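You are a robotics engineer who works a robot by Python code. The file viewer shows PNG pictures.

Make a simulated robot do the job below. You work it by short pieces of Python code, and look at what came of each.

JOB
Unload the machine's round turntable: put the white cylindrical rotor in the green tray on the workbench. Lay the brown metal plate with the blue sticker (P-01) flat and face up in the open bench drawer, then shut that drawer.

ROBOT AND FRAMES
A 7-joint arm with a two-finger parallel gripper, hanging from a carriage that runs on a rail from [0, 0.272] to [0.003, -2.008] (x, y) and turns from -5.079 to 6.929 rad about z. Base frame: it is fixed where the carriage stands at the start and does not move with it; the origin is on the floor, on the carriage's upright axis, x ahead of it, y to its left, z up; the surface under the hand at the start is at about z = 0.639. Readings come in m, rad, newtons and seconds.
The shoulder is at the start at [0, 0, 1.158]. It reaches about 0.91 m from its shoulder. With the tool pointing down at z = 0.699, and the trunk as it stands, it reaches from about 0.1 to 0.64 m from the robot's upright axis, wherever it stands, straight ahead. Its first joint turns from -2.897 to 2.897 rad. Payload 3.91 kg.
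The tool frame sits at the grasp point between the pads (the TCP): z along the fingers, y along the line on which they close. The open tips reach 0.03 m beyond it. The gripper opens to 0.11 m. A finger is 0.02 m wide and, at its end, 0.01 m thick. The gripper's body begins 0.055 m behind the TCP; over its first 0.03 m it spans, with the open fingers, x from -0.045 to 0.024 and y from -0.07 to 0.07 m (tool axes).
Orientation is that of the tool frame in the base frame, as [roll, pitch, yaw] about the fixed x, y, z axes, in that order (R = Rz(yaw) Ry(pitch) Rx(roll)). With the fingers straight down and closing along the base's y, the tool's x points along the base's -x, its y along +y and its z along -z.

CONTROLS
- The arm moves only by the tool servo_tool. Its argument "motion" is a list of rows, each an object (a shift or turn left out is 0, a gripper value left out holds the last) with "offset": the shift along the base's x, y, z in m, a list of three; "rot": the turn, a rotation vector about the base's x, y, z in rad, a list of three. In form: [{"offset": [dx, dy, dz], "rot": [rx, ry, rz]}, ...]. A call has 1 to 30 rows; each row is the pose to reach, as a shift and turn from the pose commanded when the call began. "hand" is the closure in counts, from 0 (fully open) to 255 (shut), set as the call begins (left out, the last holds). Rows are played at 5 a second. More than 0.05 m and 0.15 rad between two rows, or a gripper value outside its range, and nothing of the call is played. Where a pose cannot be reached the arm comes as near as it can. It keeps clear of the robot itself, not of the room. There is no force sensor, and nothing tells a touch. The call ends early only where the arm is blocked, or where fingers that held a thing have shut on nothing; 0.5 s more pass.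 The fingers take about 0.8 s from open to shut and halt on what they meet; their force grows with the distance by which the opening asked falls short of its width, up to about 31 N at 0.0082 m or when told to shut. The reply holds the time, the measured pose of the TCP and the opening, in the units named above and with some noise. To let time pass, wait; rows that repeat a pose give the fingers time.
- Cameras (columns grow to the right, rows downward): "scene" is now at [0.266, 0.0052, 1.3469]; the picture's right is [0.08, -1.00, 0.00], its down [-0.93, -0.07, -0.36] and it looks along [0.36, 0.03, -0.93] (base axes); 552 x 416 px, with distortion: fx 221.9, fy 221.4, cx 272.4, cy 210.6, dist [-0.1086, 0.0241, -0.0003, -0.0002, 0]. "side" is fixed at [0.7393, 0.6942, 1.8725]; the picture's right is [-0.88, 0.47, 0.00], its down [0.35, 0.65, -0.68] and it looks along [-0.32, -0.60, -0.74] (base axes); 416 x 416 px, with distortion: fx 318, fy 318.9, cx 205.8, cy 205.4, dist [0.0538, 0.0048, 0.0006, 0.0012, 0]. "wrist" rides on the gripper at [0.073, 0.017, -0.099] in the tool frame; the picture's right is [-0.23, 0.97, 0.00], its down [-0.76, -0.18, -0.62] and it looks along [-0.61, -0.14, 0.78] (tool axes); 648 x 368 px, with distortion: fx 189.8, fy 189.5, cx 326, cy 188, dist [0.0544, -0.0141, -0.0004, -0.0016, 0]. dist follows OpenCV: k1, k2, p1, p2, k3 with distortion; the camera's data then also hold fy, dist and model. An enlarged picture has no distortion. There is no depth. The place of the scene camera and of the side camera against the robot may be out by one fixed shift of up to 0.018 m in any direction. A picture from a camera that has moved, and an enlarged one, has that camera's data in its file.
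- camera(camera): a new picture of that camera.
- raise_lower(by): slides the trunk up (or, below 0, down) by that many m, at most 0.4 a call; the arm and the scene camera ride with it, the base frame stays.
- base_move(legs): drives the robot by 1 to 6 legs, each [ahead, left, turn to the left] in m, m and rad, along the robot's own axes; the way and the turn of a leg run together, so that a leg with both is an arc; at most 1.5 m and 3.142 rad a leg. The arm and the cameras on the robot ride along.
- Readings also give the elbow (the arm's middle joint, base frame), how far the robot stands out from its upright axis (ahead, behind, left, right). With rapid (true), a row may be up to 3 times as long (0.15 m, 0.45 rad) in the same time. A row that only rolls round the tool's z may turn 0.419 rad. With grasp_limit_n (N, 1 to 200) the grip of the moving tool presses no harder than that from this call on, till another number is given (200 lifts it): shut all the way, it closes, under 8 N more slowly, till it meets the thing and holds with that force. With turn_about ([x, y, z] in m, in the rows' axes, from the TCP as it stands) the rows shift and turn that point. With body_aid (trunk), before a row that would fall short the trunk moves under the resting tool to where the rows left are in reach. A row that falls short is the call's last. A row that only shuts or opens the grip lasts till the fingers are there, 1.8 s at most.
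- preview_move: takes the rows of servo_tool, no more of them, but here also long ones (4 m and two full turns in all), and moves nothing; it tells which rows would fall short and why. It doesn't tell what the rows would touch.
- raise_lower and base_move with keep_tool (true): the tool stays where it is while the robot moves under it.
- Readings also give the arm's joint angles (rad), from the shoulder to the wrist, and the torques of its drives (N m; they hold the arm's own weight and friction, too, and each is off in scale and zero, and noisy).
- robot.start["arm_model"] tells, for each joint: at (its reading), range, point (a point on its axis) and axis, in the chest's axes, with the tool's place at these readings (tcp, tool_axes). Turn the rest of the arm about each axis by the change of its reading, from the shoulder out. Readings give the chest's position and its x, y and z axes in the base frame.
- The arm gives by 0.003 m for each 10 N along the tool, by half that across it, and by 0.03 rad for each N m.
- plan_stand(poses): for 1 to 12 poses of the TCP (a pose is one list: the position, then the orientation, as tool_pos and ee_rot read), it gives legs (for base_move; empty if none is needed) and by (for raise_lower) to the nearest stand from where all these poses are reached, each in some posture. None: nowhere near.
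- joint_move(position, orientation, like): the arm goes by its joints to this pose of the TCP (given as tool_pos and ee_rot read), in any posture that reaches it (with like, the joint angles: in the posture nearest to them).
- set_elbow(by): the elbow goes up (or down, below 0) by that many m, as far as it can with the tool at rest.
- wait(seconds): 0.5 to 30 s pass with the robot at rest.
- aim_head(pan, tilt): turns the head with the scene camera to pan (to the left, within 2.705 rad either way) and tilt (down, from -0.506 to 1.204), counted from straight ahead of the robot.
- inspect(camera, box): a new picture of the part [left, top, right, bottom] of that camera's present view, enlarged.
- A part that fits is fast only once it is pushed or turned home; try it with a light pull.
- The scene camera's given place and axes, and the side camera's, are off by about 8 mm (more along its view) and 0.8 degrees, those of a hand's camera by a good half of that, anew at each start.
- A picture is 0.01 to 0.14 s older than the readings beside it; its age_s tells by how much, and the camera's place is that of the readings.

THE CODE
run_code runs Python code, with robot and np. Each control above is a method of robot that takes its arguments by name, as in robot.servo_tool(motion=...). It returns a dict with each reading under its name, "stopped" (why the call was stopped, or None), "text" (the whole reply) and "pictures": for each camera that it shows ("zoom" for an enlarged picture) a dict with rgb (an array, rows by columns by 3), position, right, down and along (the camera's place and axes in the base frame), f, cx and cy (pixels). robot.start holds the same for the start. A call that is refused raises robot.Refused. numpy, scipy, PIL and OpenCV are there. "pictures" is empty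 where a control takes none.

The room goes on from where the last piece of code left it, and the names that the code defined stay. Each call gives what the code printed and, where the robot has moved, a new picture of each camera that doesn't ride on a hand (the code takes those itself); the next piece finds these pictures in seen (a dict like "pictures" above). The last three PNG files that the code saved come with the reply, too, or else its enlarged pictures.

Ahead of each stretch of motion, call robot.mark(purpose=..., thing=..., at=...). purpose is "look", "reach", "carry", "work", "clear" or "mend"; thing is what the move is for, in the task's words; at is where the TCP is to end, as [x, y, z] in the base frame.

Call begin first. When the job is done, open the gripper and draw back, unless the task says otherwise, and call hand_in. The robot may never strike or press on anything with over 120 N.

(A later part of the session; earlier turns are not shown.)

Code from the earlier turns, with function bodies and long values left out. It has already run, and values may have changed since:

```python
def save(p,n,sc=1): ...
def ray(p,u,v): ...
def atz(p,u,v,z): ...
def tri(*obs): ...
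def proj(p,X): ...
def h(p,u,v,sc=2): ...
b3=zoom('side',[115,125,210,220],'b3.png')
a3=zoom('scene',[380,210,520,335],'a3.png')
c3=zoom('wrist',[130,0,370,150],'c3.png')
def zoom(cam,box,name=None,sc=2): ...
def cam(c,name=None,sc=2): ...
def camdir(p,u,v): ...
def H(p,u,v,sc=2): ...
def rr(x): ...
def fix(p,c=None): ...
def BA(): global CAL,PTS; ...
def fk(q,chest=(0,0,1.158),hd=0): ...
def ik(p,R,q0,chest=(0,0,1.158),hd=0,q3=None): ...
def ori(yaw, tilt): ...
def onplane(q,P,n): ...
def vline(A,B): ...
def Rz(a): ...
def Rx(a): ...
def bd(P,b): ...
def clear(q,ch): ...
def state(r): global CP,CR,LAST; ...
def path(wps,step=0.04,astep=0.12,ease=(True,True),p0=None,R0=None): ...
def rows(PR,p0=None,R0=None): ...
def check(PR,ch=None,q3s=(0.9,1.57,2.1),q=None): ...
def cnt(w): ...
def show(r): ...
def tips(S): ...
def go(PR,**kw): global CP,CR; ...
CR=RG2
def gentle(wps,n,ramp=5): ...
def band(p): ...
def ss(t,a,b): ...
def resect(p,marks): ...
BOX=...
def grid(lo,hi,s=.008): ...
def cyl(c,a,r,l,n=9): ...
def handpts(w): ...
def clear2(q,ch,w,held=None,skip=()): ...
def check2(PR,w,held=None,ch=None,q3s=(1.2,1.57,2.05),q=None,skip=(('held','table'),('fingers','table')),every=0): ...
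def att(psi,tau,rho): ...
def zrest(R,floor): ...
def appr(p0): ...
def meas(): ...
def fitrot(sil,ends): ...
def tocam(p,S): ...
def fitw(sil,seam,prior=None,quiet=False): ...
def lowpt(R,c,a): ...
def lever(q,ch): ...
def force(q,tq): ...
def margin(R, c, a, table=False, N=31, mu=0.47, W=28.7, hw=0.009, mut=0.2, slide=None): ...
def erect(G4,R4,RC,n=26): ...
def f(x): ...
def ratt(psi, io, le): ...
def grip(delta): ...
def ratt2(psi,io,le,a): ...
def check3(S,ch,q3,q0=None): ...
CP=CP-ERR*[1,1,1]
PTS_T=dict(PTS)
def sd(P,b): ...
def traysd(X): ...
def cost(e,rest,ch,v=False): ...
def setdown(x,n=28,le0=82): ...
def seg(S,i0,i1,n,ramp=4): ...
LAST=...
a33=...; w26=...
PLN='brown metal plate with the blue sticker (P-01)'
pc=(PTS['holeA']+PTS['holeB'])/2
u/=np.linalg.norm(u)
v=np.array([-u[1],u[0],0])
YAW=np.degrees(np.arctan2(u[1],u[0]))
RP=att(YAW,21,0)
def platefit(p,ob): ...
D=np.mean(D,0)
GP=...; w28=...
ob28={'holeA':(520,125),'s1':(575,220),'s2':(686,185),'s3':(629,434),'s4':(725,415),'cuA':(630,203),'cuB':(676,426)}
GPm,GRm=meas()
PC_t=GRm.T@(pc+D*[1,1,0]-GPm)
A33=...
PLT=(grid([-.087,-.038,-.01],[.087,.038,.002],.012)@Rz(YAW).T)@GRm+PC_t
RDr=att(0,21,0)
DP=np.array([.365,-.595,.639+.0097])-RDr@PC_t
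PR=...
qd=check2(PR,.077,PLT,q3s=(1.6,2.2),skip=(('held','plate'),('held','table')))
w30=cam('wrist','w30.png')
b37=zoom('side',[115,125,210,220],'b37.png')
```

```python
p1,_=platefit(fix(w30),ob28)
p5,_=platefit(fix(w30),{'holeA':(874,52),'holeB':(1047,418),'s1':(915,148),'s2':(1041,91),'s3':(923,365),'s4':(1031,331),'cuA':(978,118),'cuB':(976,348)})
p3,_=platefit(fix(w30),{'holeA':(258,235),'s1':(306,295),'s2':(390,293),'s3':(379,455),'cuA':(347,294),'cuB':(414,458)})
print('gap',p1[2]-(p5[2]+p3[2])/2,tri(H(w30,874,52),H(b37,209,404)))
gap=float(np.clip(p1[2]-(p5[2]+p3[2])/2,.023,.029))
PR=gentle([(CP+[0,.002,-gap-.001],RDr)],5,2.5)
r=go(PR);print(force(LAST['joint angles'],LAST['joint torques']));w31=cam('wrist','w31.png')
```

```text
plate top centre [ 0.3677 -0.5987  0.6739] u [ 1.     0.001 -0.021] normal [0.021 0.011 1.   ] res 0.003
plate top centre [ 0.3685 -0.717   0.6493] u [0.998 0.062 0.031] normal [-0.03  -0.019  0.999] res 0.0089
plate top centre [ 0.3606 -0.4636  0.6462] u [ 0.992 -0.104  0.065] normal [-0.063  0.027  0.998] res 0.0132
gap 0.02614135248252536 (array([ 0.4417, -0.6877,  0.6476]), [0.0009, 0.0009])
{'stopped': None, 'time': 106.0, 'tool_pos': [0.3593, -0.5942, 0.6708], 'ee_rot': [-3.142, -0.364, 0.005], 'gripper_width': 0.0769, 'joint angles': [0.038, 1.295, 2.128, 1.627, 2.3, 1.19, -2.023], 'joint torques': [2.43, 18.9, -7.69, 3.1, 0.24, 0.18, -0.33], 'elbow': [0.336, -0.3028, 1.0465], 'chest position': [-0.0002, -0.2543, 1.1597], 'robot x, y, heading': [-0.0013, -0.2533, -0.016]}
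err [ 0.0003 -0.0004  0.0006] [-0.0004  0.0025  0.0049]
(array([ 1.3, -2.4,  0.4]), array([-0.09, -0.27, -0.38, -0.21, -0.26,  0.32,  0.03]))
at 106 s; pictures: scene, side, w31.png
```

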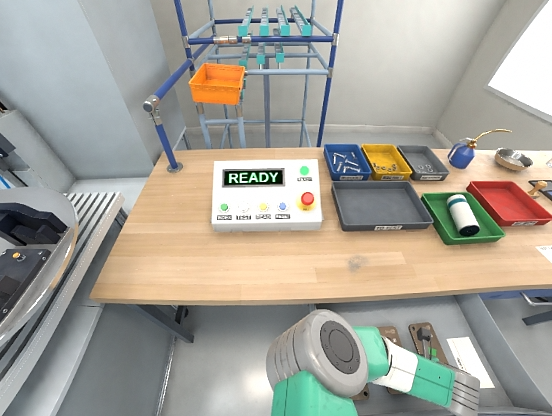

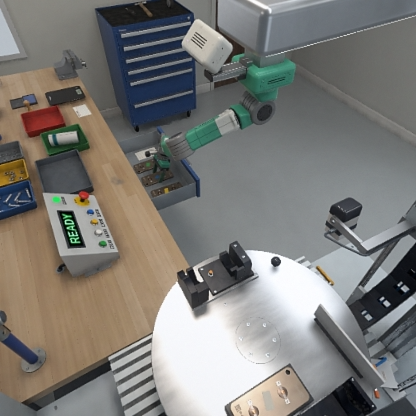

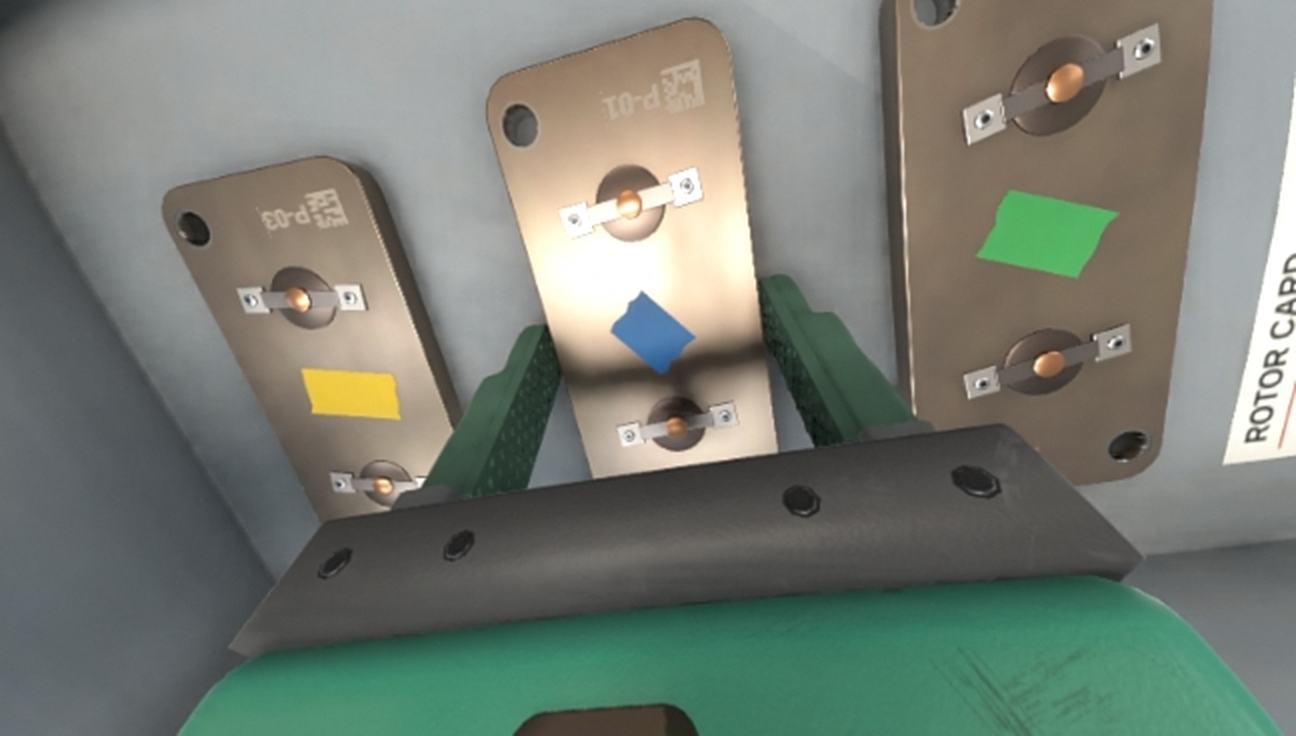

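```python
robot.mark(purpose='clear',thing=PLN,at=[.34,-.6,.80])
r=go(([CP],[CR]),hand=cnt(.094))
Rp=att(0,55,0);PS=np.array([.166,-.63,.742])
PR=path([(CP+[-.002,0,.04],RDr),([.33,-.6,.80],att(0,29,0)),([.22,-.62,.815],att(0,44,0)),([.172,-.628,.79],att(0,51,0)),(PS,Rp)],step=.04)
check2(PR,.094,None,q3s=(2.0,2.4))
tx=robot.preview_move(motion=rows(PR))['text'];print(tx)
if tx.startswith('every') and LAST['gripper_width']>.085:
    robot.mark(purpose='reach',thing='open bench drawer',at=PS.tolist())
    r=go(PR);print(force(LAST['joint angles'],LAST['joint torques']));w32=cam('wrist','w32.png');b38=zoom('side',[115,125,230,240],'b38.png')
```

```text
{'stopped': None, 'time': 106.6, 'tool_pos': [0.3592, -0.5945, 0.6708], 'ee_rot': [-3.14, -0.367, 0.003], 'gripper_width': 0.0937, 'joint angles': [0.038, 1.295, 2.129, 1.627, 2.3, 1.192, -2.025], 'joint torques': [1.76, 18.16, -6.57, 3.24, 0.01, 0.14, -0.32], 'elbow': [0.336, -0.3028, 1.0465], 'chest position': [0.0, -0.2545, 1.1597], 'robot x, y, heading': [-0.0013, -0.2533, -0.016]}
err [ 0.0002 -0.0007  0.0006] [ 0.0015 -0.0005  0.0036]
q3 2.0 err 0.0006 [ 0.59  1.23  2.17  1.85  2.54  2.01 -2.67] [((0.015, 10), ('fingers', 'handle')), ((0.018, 9), ('fingers', 'dfront')), ((0.027, 0), ('fingers', 'p3')), ((0.027, 0), ('fingers', 'p5')), ((0.038, 0), ('box', 'dfront'))]
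q3 2.4 err 0.0 [ 0.83  1.5   2.4   1.85  2.19  1.75 -2.94] [((0.015, 10), ('fingers', 'handle')), ((0.018, 9), ('fingers', 'dfront')), ((0.027, 0), ('fingers', 'p3')), ((0.027, 0), ('fingers', 'p5')), ((0.038, 0), ('box', 'dfront'))]
every row is in reach
{'stopped': None, 'time': 109.3, 'tool_pos': [0.1661, -0.6298, 0.7439], 'ee_rot': [-3.139, -0.964, 0.002], 'gripper_width': 0.0937, 'joint angles': [0.639, 1.309, 2.222, 1.85, 2.424, 1.955, -2.754], 'joint torques': [1.96, 17.0, -5.57, 3.69, 0.16, 0.65, -0.35], 'elbow': [0.2508, -0.4849, 1.0439], 'chest position': [0.0007, -0.2547, 1.1597], 'robot x, y, heading': [-0.0014, -0.2533, -0.016]}
err [0.0001 0.0002 0.0019] [ 0.0015 -0.0041  0.0041]
(array([ 0.3, -1.2, -1.1]), array([-0.19, -0.16, -0.29, -0.07, -0.07,  0.06,  0.01]))
at 109 s; pictures: scene, side, w32.png, b38.png
```

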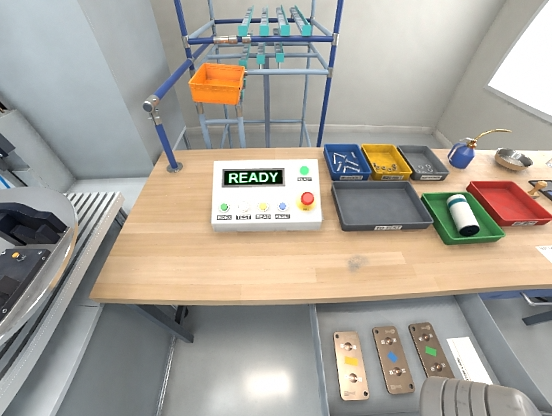

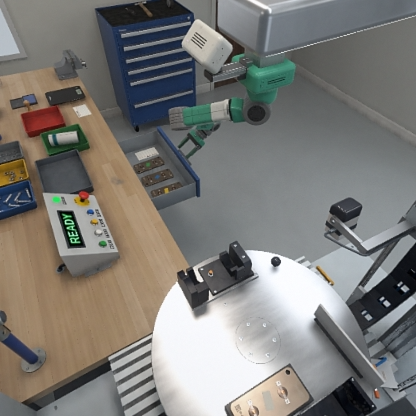

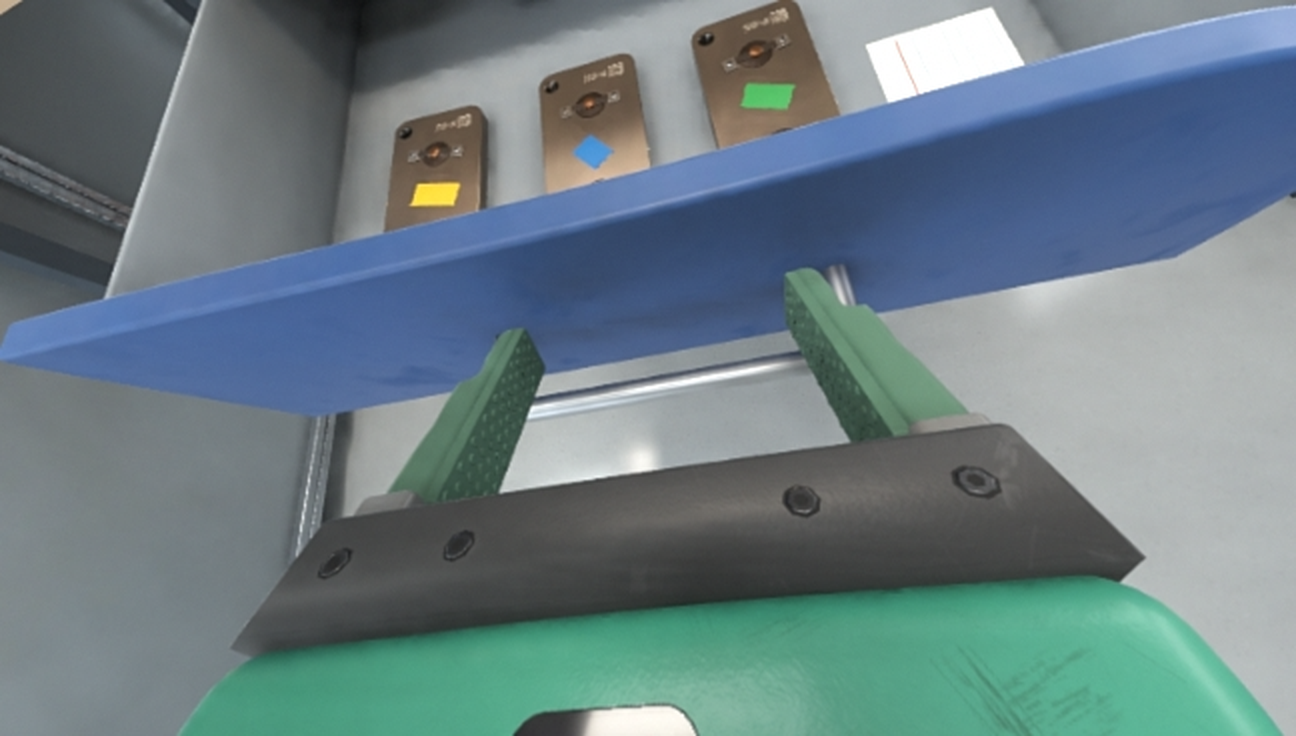

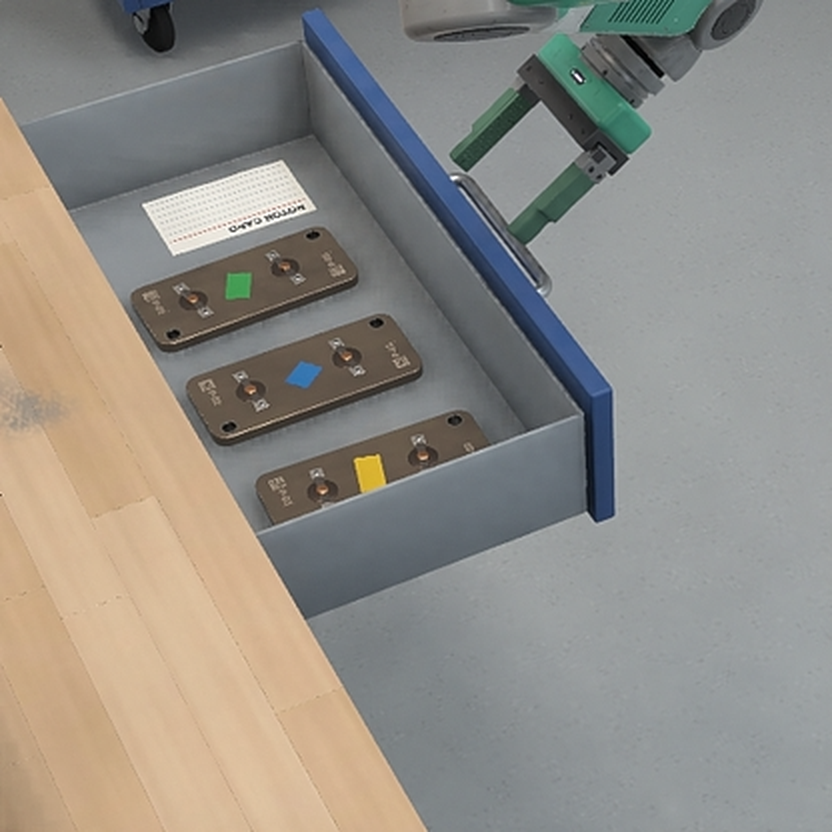

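```python
nb=tri(H(A33,1032,277),H(w26,1252,262));print(nb,atz(*H(A33,1032,277),.624),tri(H(b3,745,624),H(a3,169,693)))
xe=min(nb[0][0],.53)-.030-.02
robot.mark(purpose='work',thing='open bench drawer',at=[xe+.02,-.63,.742])
PR=gentle([([xe,-.63,.741],Rp)],21,7)
check2(PR,.094,None,q3s=(2.0,2.4),skip=tuple((k,n_) for k in('fingers','body','box','flange','cam','wrist') for n_ in('dfront','handle')))
tx=robot.preview_move(motion=rows(PR))['text'];print(tx)
if tx.startswith('every'):
    r=go(PR);print(force(LAST['joint angles'],LAST['joint torques']));w33=cam('wrist','w33.png');a39=zoom('scene',[290,260,552,416],'a39.png')
```

```text
(array([ 0.4839, -0.9106,  0.7167]), [0.0089, 0.0089]) [ 0.51931875 -0.91389015  0.624     ] (array([ 0.2168, -0.3671,  0.6239]), [0.0004, 0.0004])
q3 2.0 err 0.0006 [ 0.13  1.22  2.05  1.56  2.86  1.54 -2.1 ] [((0.051, 14), ('fore', 'dfront')), ((0.051, 19), ('fingers', 'bench')), ((0.064, 8), ('fingers', 'p5')), ((0.089, 13), ('box', 'p5')), ((0.09, 7), ('fingers', 'p3'))]
q3 2.4 err 0.0 [ 0.36  1.52  2.4   1.56  2.52  1.37 -2.45] [((0.051, 14), ('fore', 'dfront')), ((0.051, 19), ('fingers', 'bench')), ((0.064, 8), ('fingers', 'p5')), ((0.089, 13), ('box', 'p5')), ((0.09, 7), ('fingers', 'p3'))]
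every row is in reach
{'stopped': None, 'time': 113.7, 'tool_pos': [0.432, -0.6313, 0.7415], 'ee_rot': [-3.138, -0.96, -0.002], 'gripper_width': 0.0937, 'joint angles': [0.321, 1.494, 2.36, 1.562, 2.543, 1.393, -2.419], 'joint torques': [0.59, 21.36, -4.69, 0.12, 0.67, 0.8, -0.49], 'elbow': [0.323, -0.3945, 1.1056], 'chest position': [-0.0011, -0.2536, 1.1592], 'robot x, y, heading': [-0.0013, -0.2533, -0.016]}
err [-0.0019 -0.0013  0.0005] [ 0.0021 -0.0001  0.0009]
(array([ 3.7, -0.5, -1.6]), array([-0.3 , -0.2 , -0.39,  0.02,  0.15,  0.07, -0.13]))
at 114 s; pictures: scene, side, w33.png, a39.png
```

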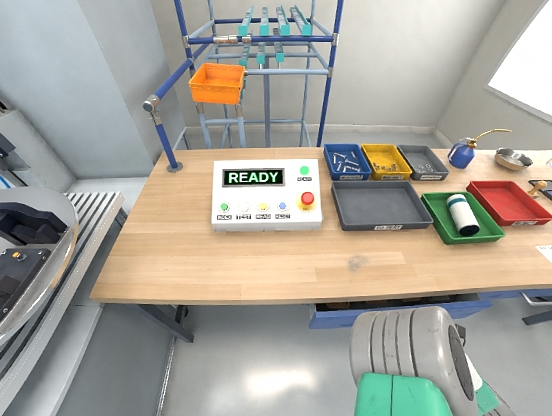

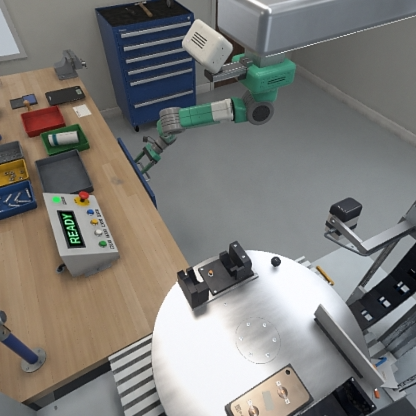

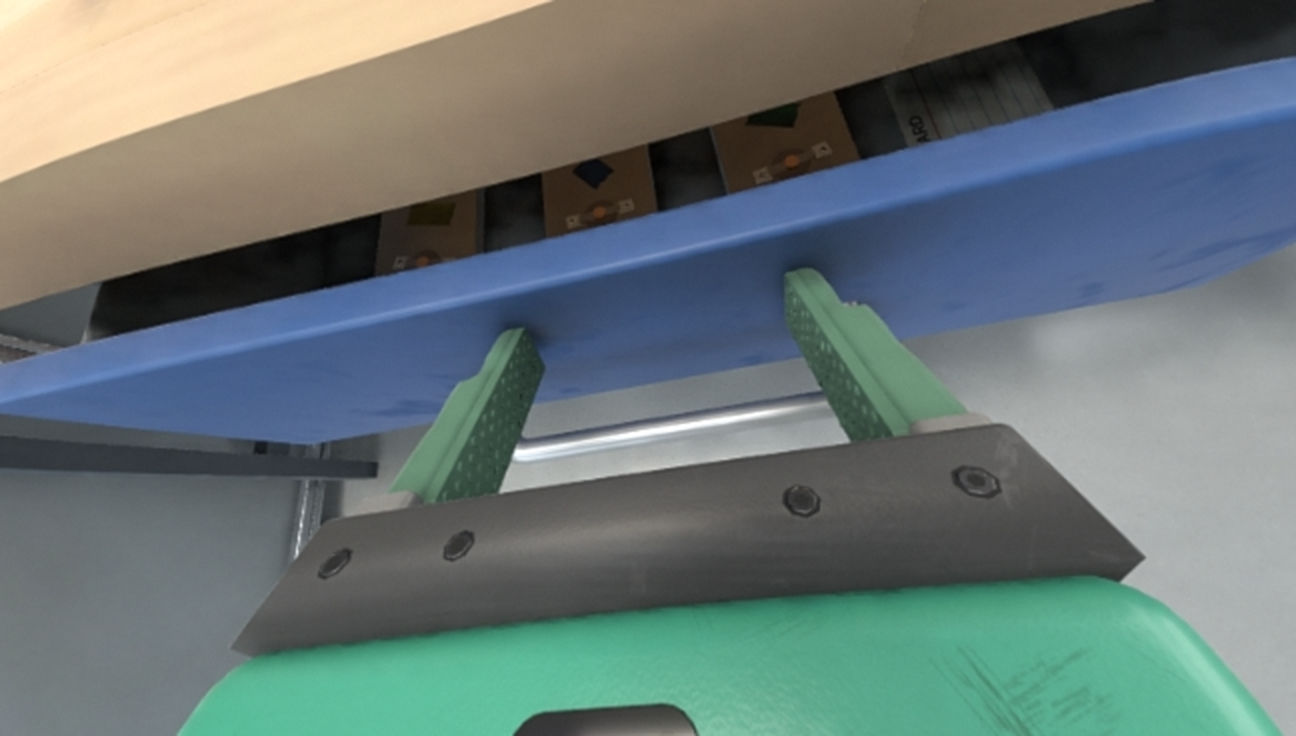

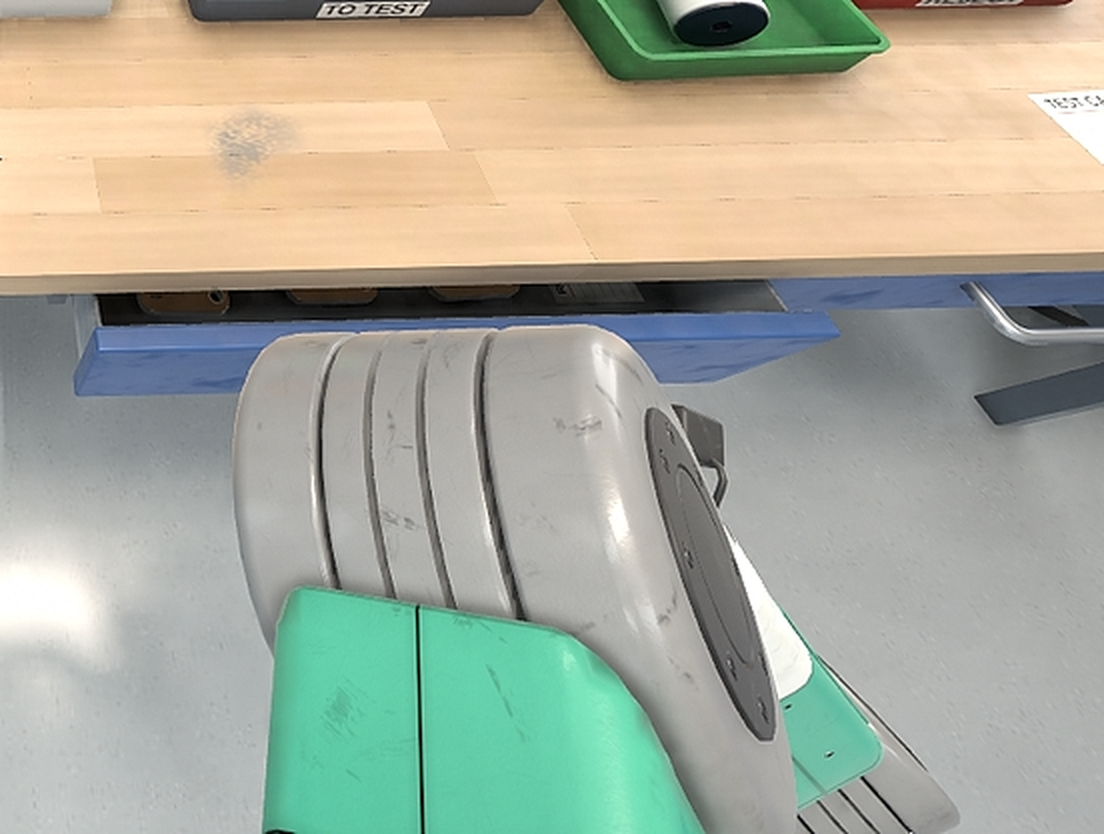

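```python
a39['cam']='scene4'
ours=np.array([atz(*H(a39,*q),.624) for q in[(100,395),(700,382)]]);oth=np.array([atz(*H(a39,*q),.624) for q in[(850,309),(1080,304)]]);print(ours,oth)
sl=(ours[1,0]-ours[0,0])/(ours[1,1]-ours[0,1]);rem=oth[0,0]-(ours[1,0]+sl*(oth[0,1]-ours[1,1]));print(rem)
if .04<rem<.07:
    PR=gentle([(CP+[rem+.004,0,0],Rp)],9,4.5)
    tx=robot.preview_move(motion=rows(PR))['text'];print(tx)
    if tx.startswith('every'):
        robot.mark(purpose='work',thing='open bench drawer',at=PR[0][-1].tolist())
        r=go(PR);print(force(LAST['joint angles'],LAST['joint torques']));w34=cam('wrist','w34.png');a40=zoom('scene',[290,260,552,416],'a40.png')
```

```text
[[ 0.46319422 -0.39232044  0.624     ]
 [ 0.46839307 -0.89317212  0.624     ]] [[ 0.52486335 -1.06082394  0.624     ]
 [ 0.52717629 -1.26614561  0.624     ]]
0.0547300526311425
every row is in reach
{'stopped': None, 'time': 115.6, 'tool_pos': [0.4849, -0.6304, 0.7422], 'ee_rot': [-3.137, -0.958, -0.001], 'gripper_width': 0.0936, 'joint angles': [0.302, 1.497, 2.375, 1.426, 2.534, 1.257, -2.342], 'joint torques': [-1.76, 25.56, -4.31, -3.3, 1.3, 0.86, -0.39], 'elbow': [0.3271, -0.3887, 1.1058], 'chest position': [-0.0019, -0.2543, 1.1599], 'robot x, y, heading': [-0.0013, -0.2533, -0.016]}
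err [-0.0077 -0.0004  0.0012] [0.0026 0.0019 0.0028]
(array([10.5, -1.1, -0.9]), array([-0.47, -0.06, -0.48,  0.19,  0.04, -0.35, -0.03]))
at 116 s; pictures: scene, side, w34.png, a40.png
```

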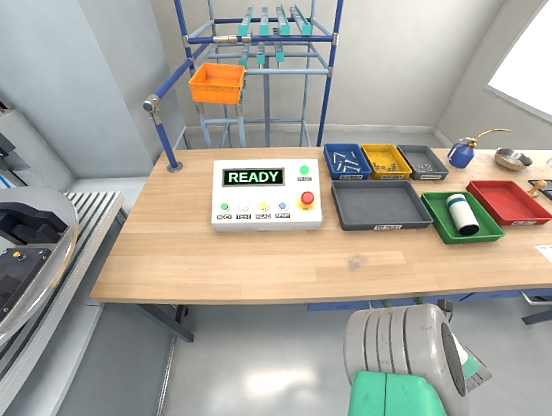

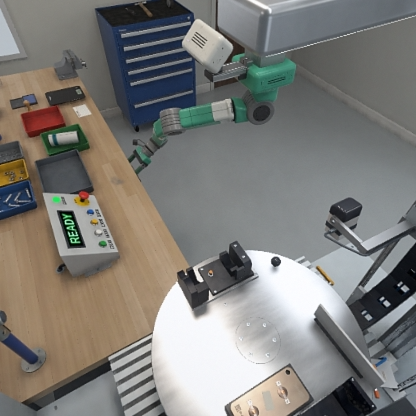

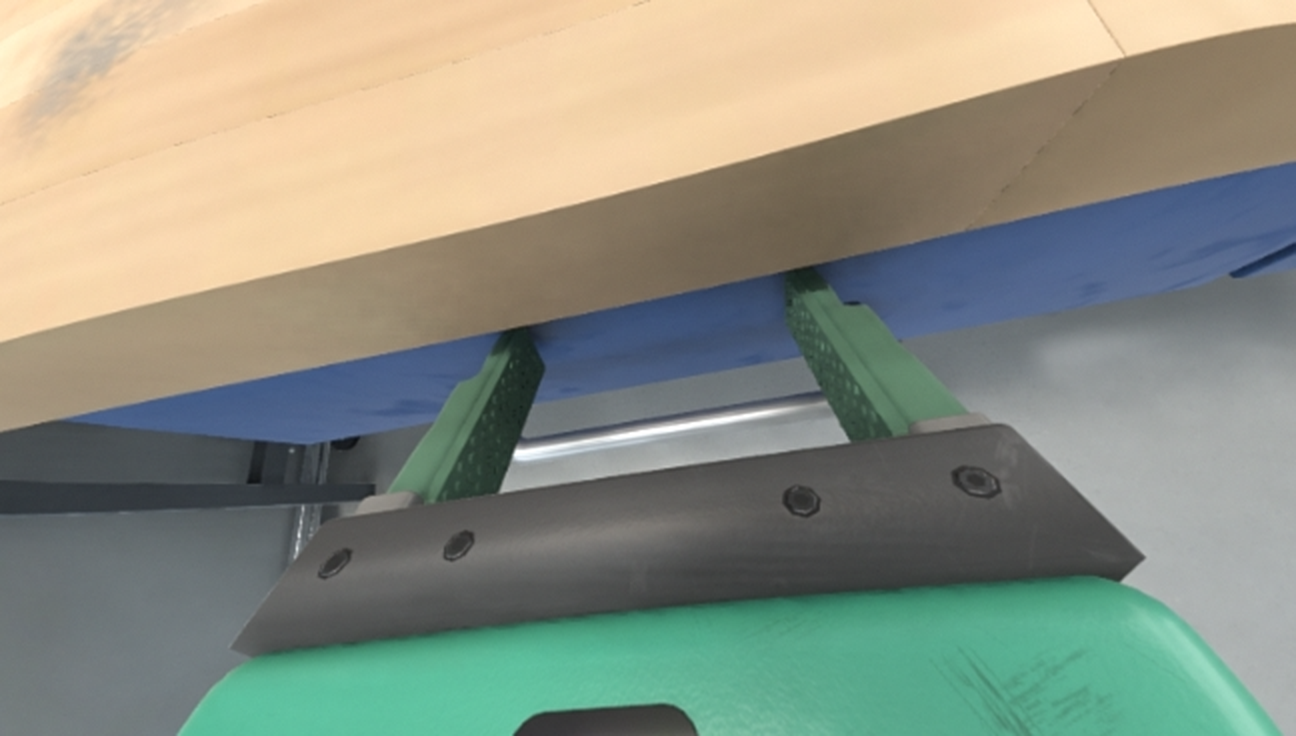

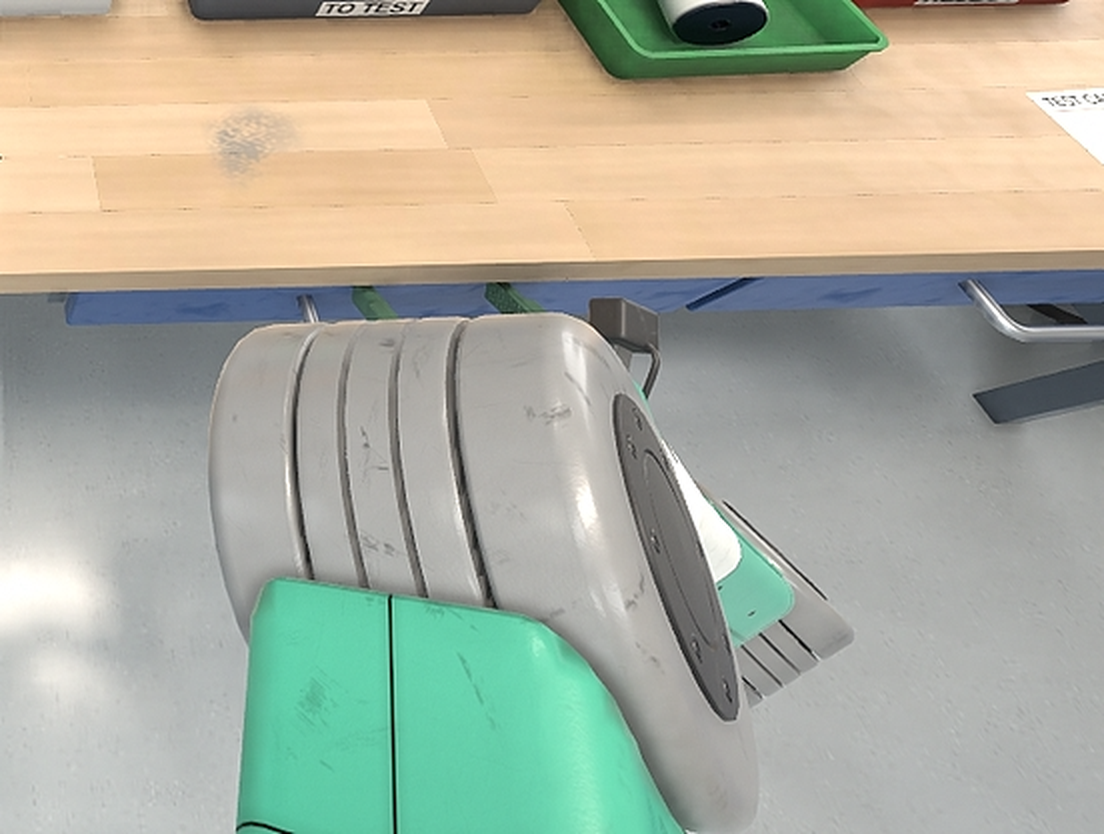

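```python
PE=np.array([.30,-.63,.85])
PR=path([(CP+[-.06,0,.005],Rp),(PE,Rp)],step=.04)
tx=robot.preview_move(motion=rows(PR))['text'];print(tx)
if tx.startswith('every'):
    robot.mark(purpose='clear',thing='bench drawer',at=PE.tolist())
    r=go(PR,hand=0)
a41=zoom('scene',[290,170,552,350],'a41.png');w35=cam('wrist','w35.png');b41=zoom('side',[160,220,360,416],'b41.png')
```

```text
every row is in reach
{'stopped': None, 'time': 117.7, 'tool_pos': [0.3012, -0.6327, 0.8513], 'ee_rot': [-3.14, -0.957, -0.002], 'gripper_width': 0.1094, 'joint angles': [0.365, 1.644, 2.178, 1.993, 2.36, 1.765, -2.536], 'joint torques': [2.59, 17.49, -5.9, 1.65, 0.22, 0.7, -0.35], 'elbow': [0.3184, -0.4178, 1.1665], 'chest position': [-0.0003, -0.2546, 1.16], 'robot x, y, heading': [-0.0013, -0.2533, -0.016]}
err [ 0.0012 -0.0027  0.0013] [ 0.0009  0.0029 -0.0007]
at 118 s; pictures: scene, side, a41.png, w35.png, b41.png
```

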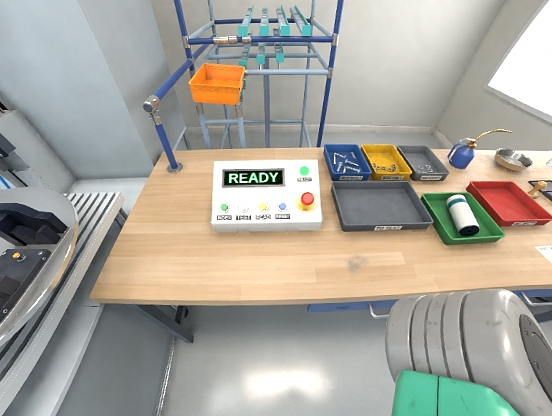

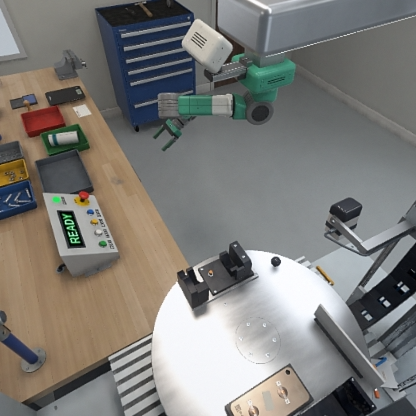

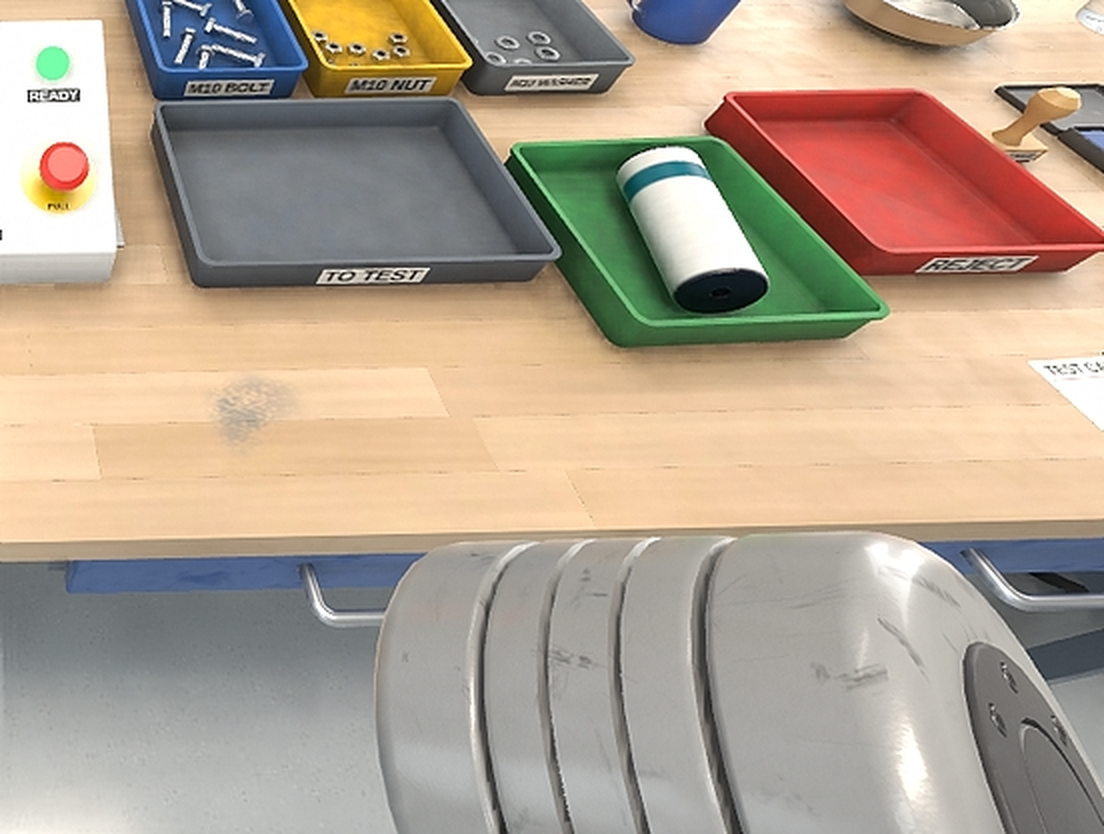

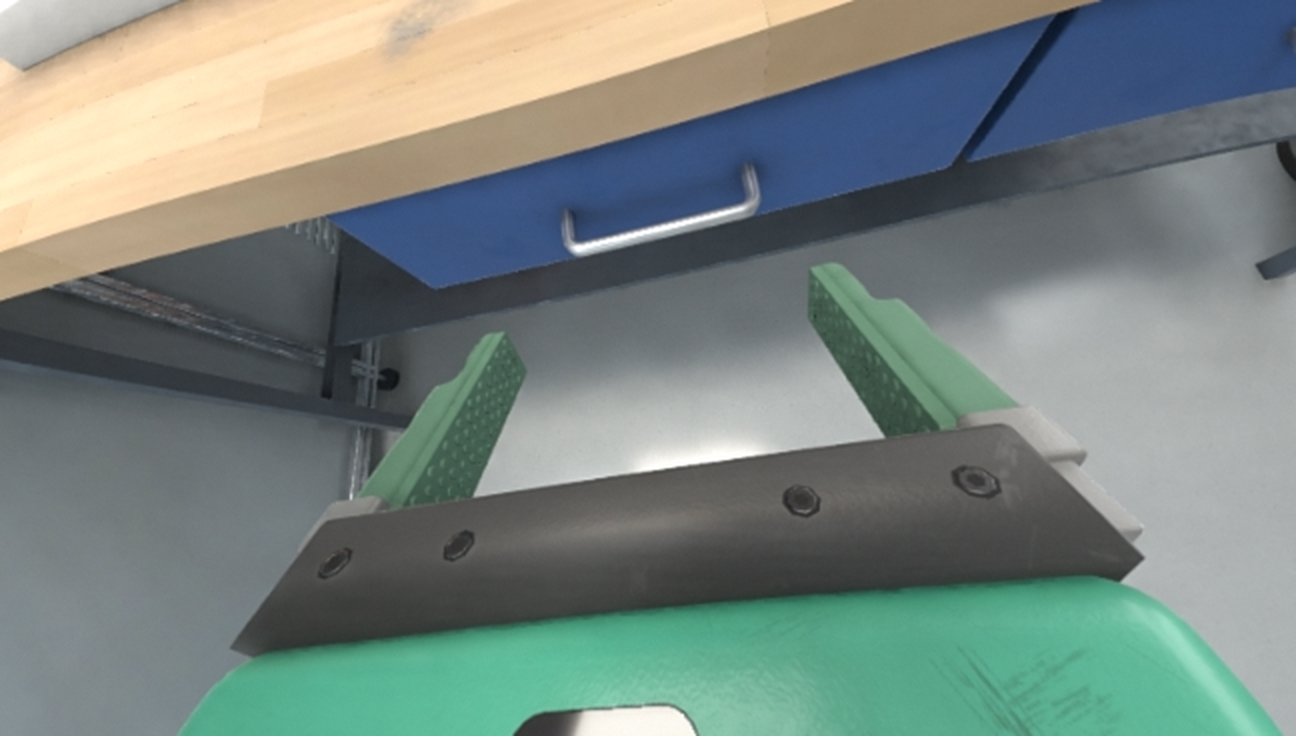

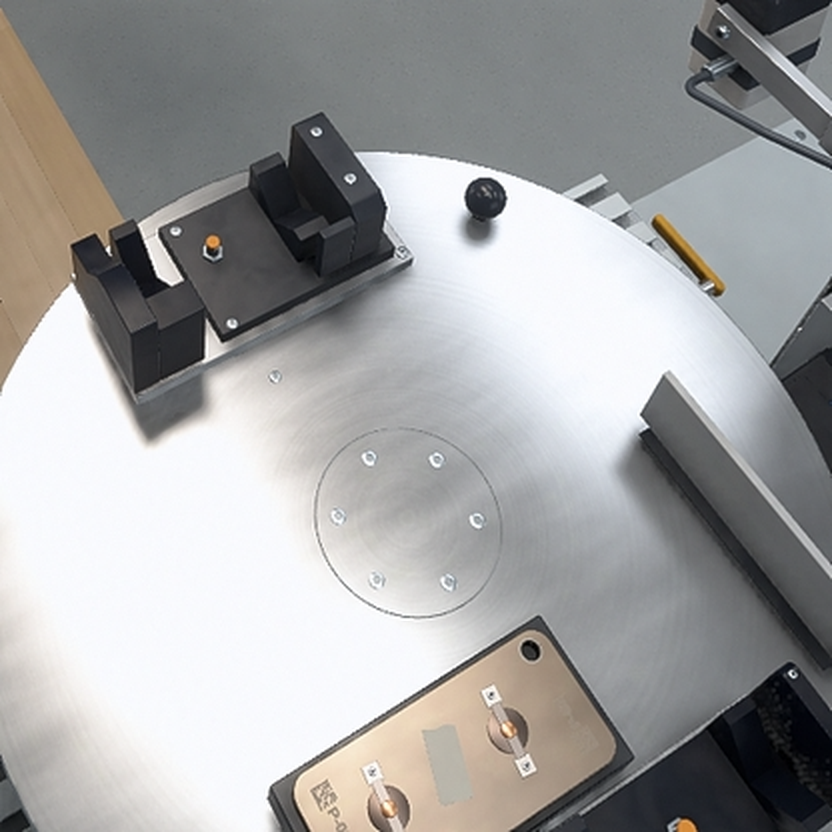

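Request:
hand_in()

```text
Handed in.
```

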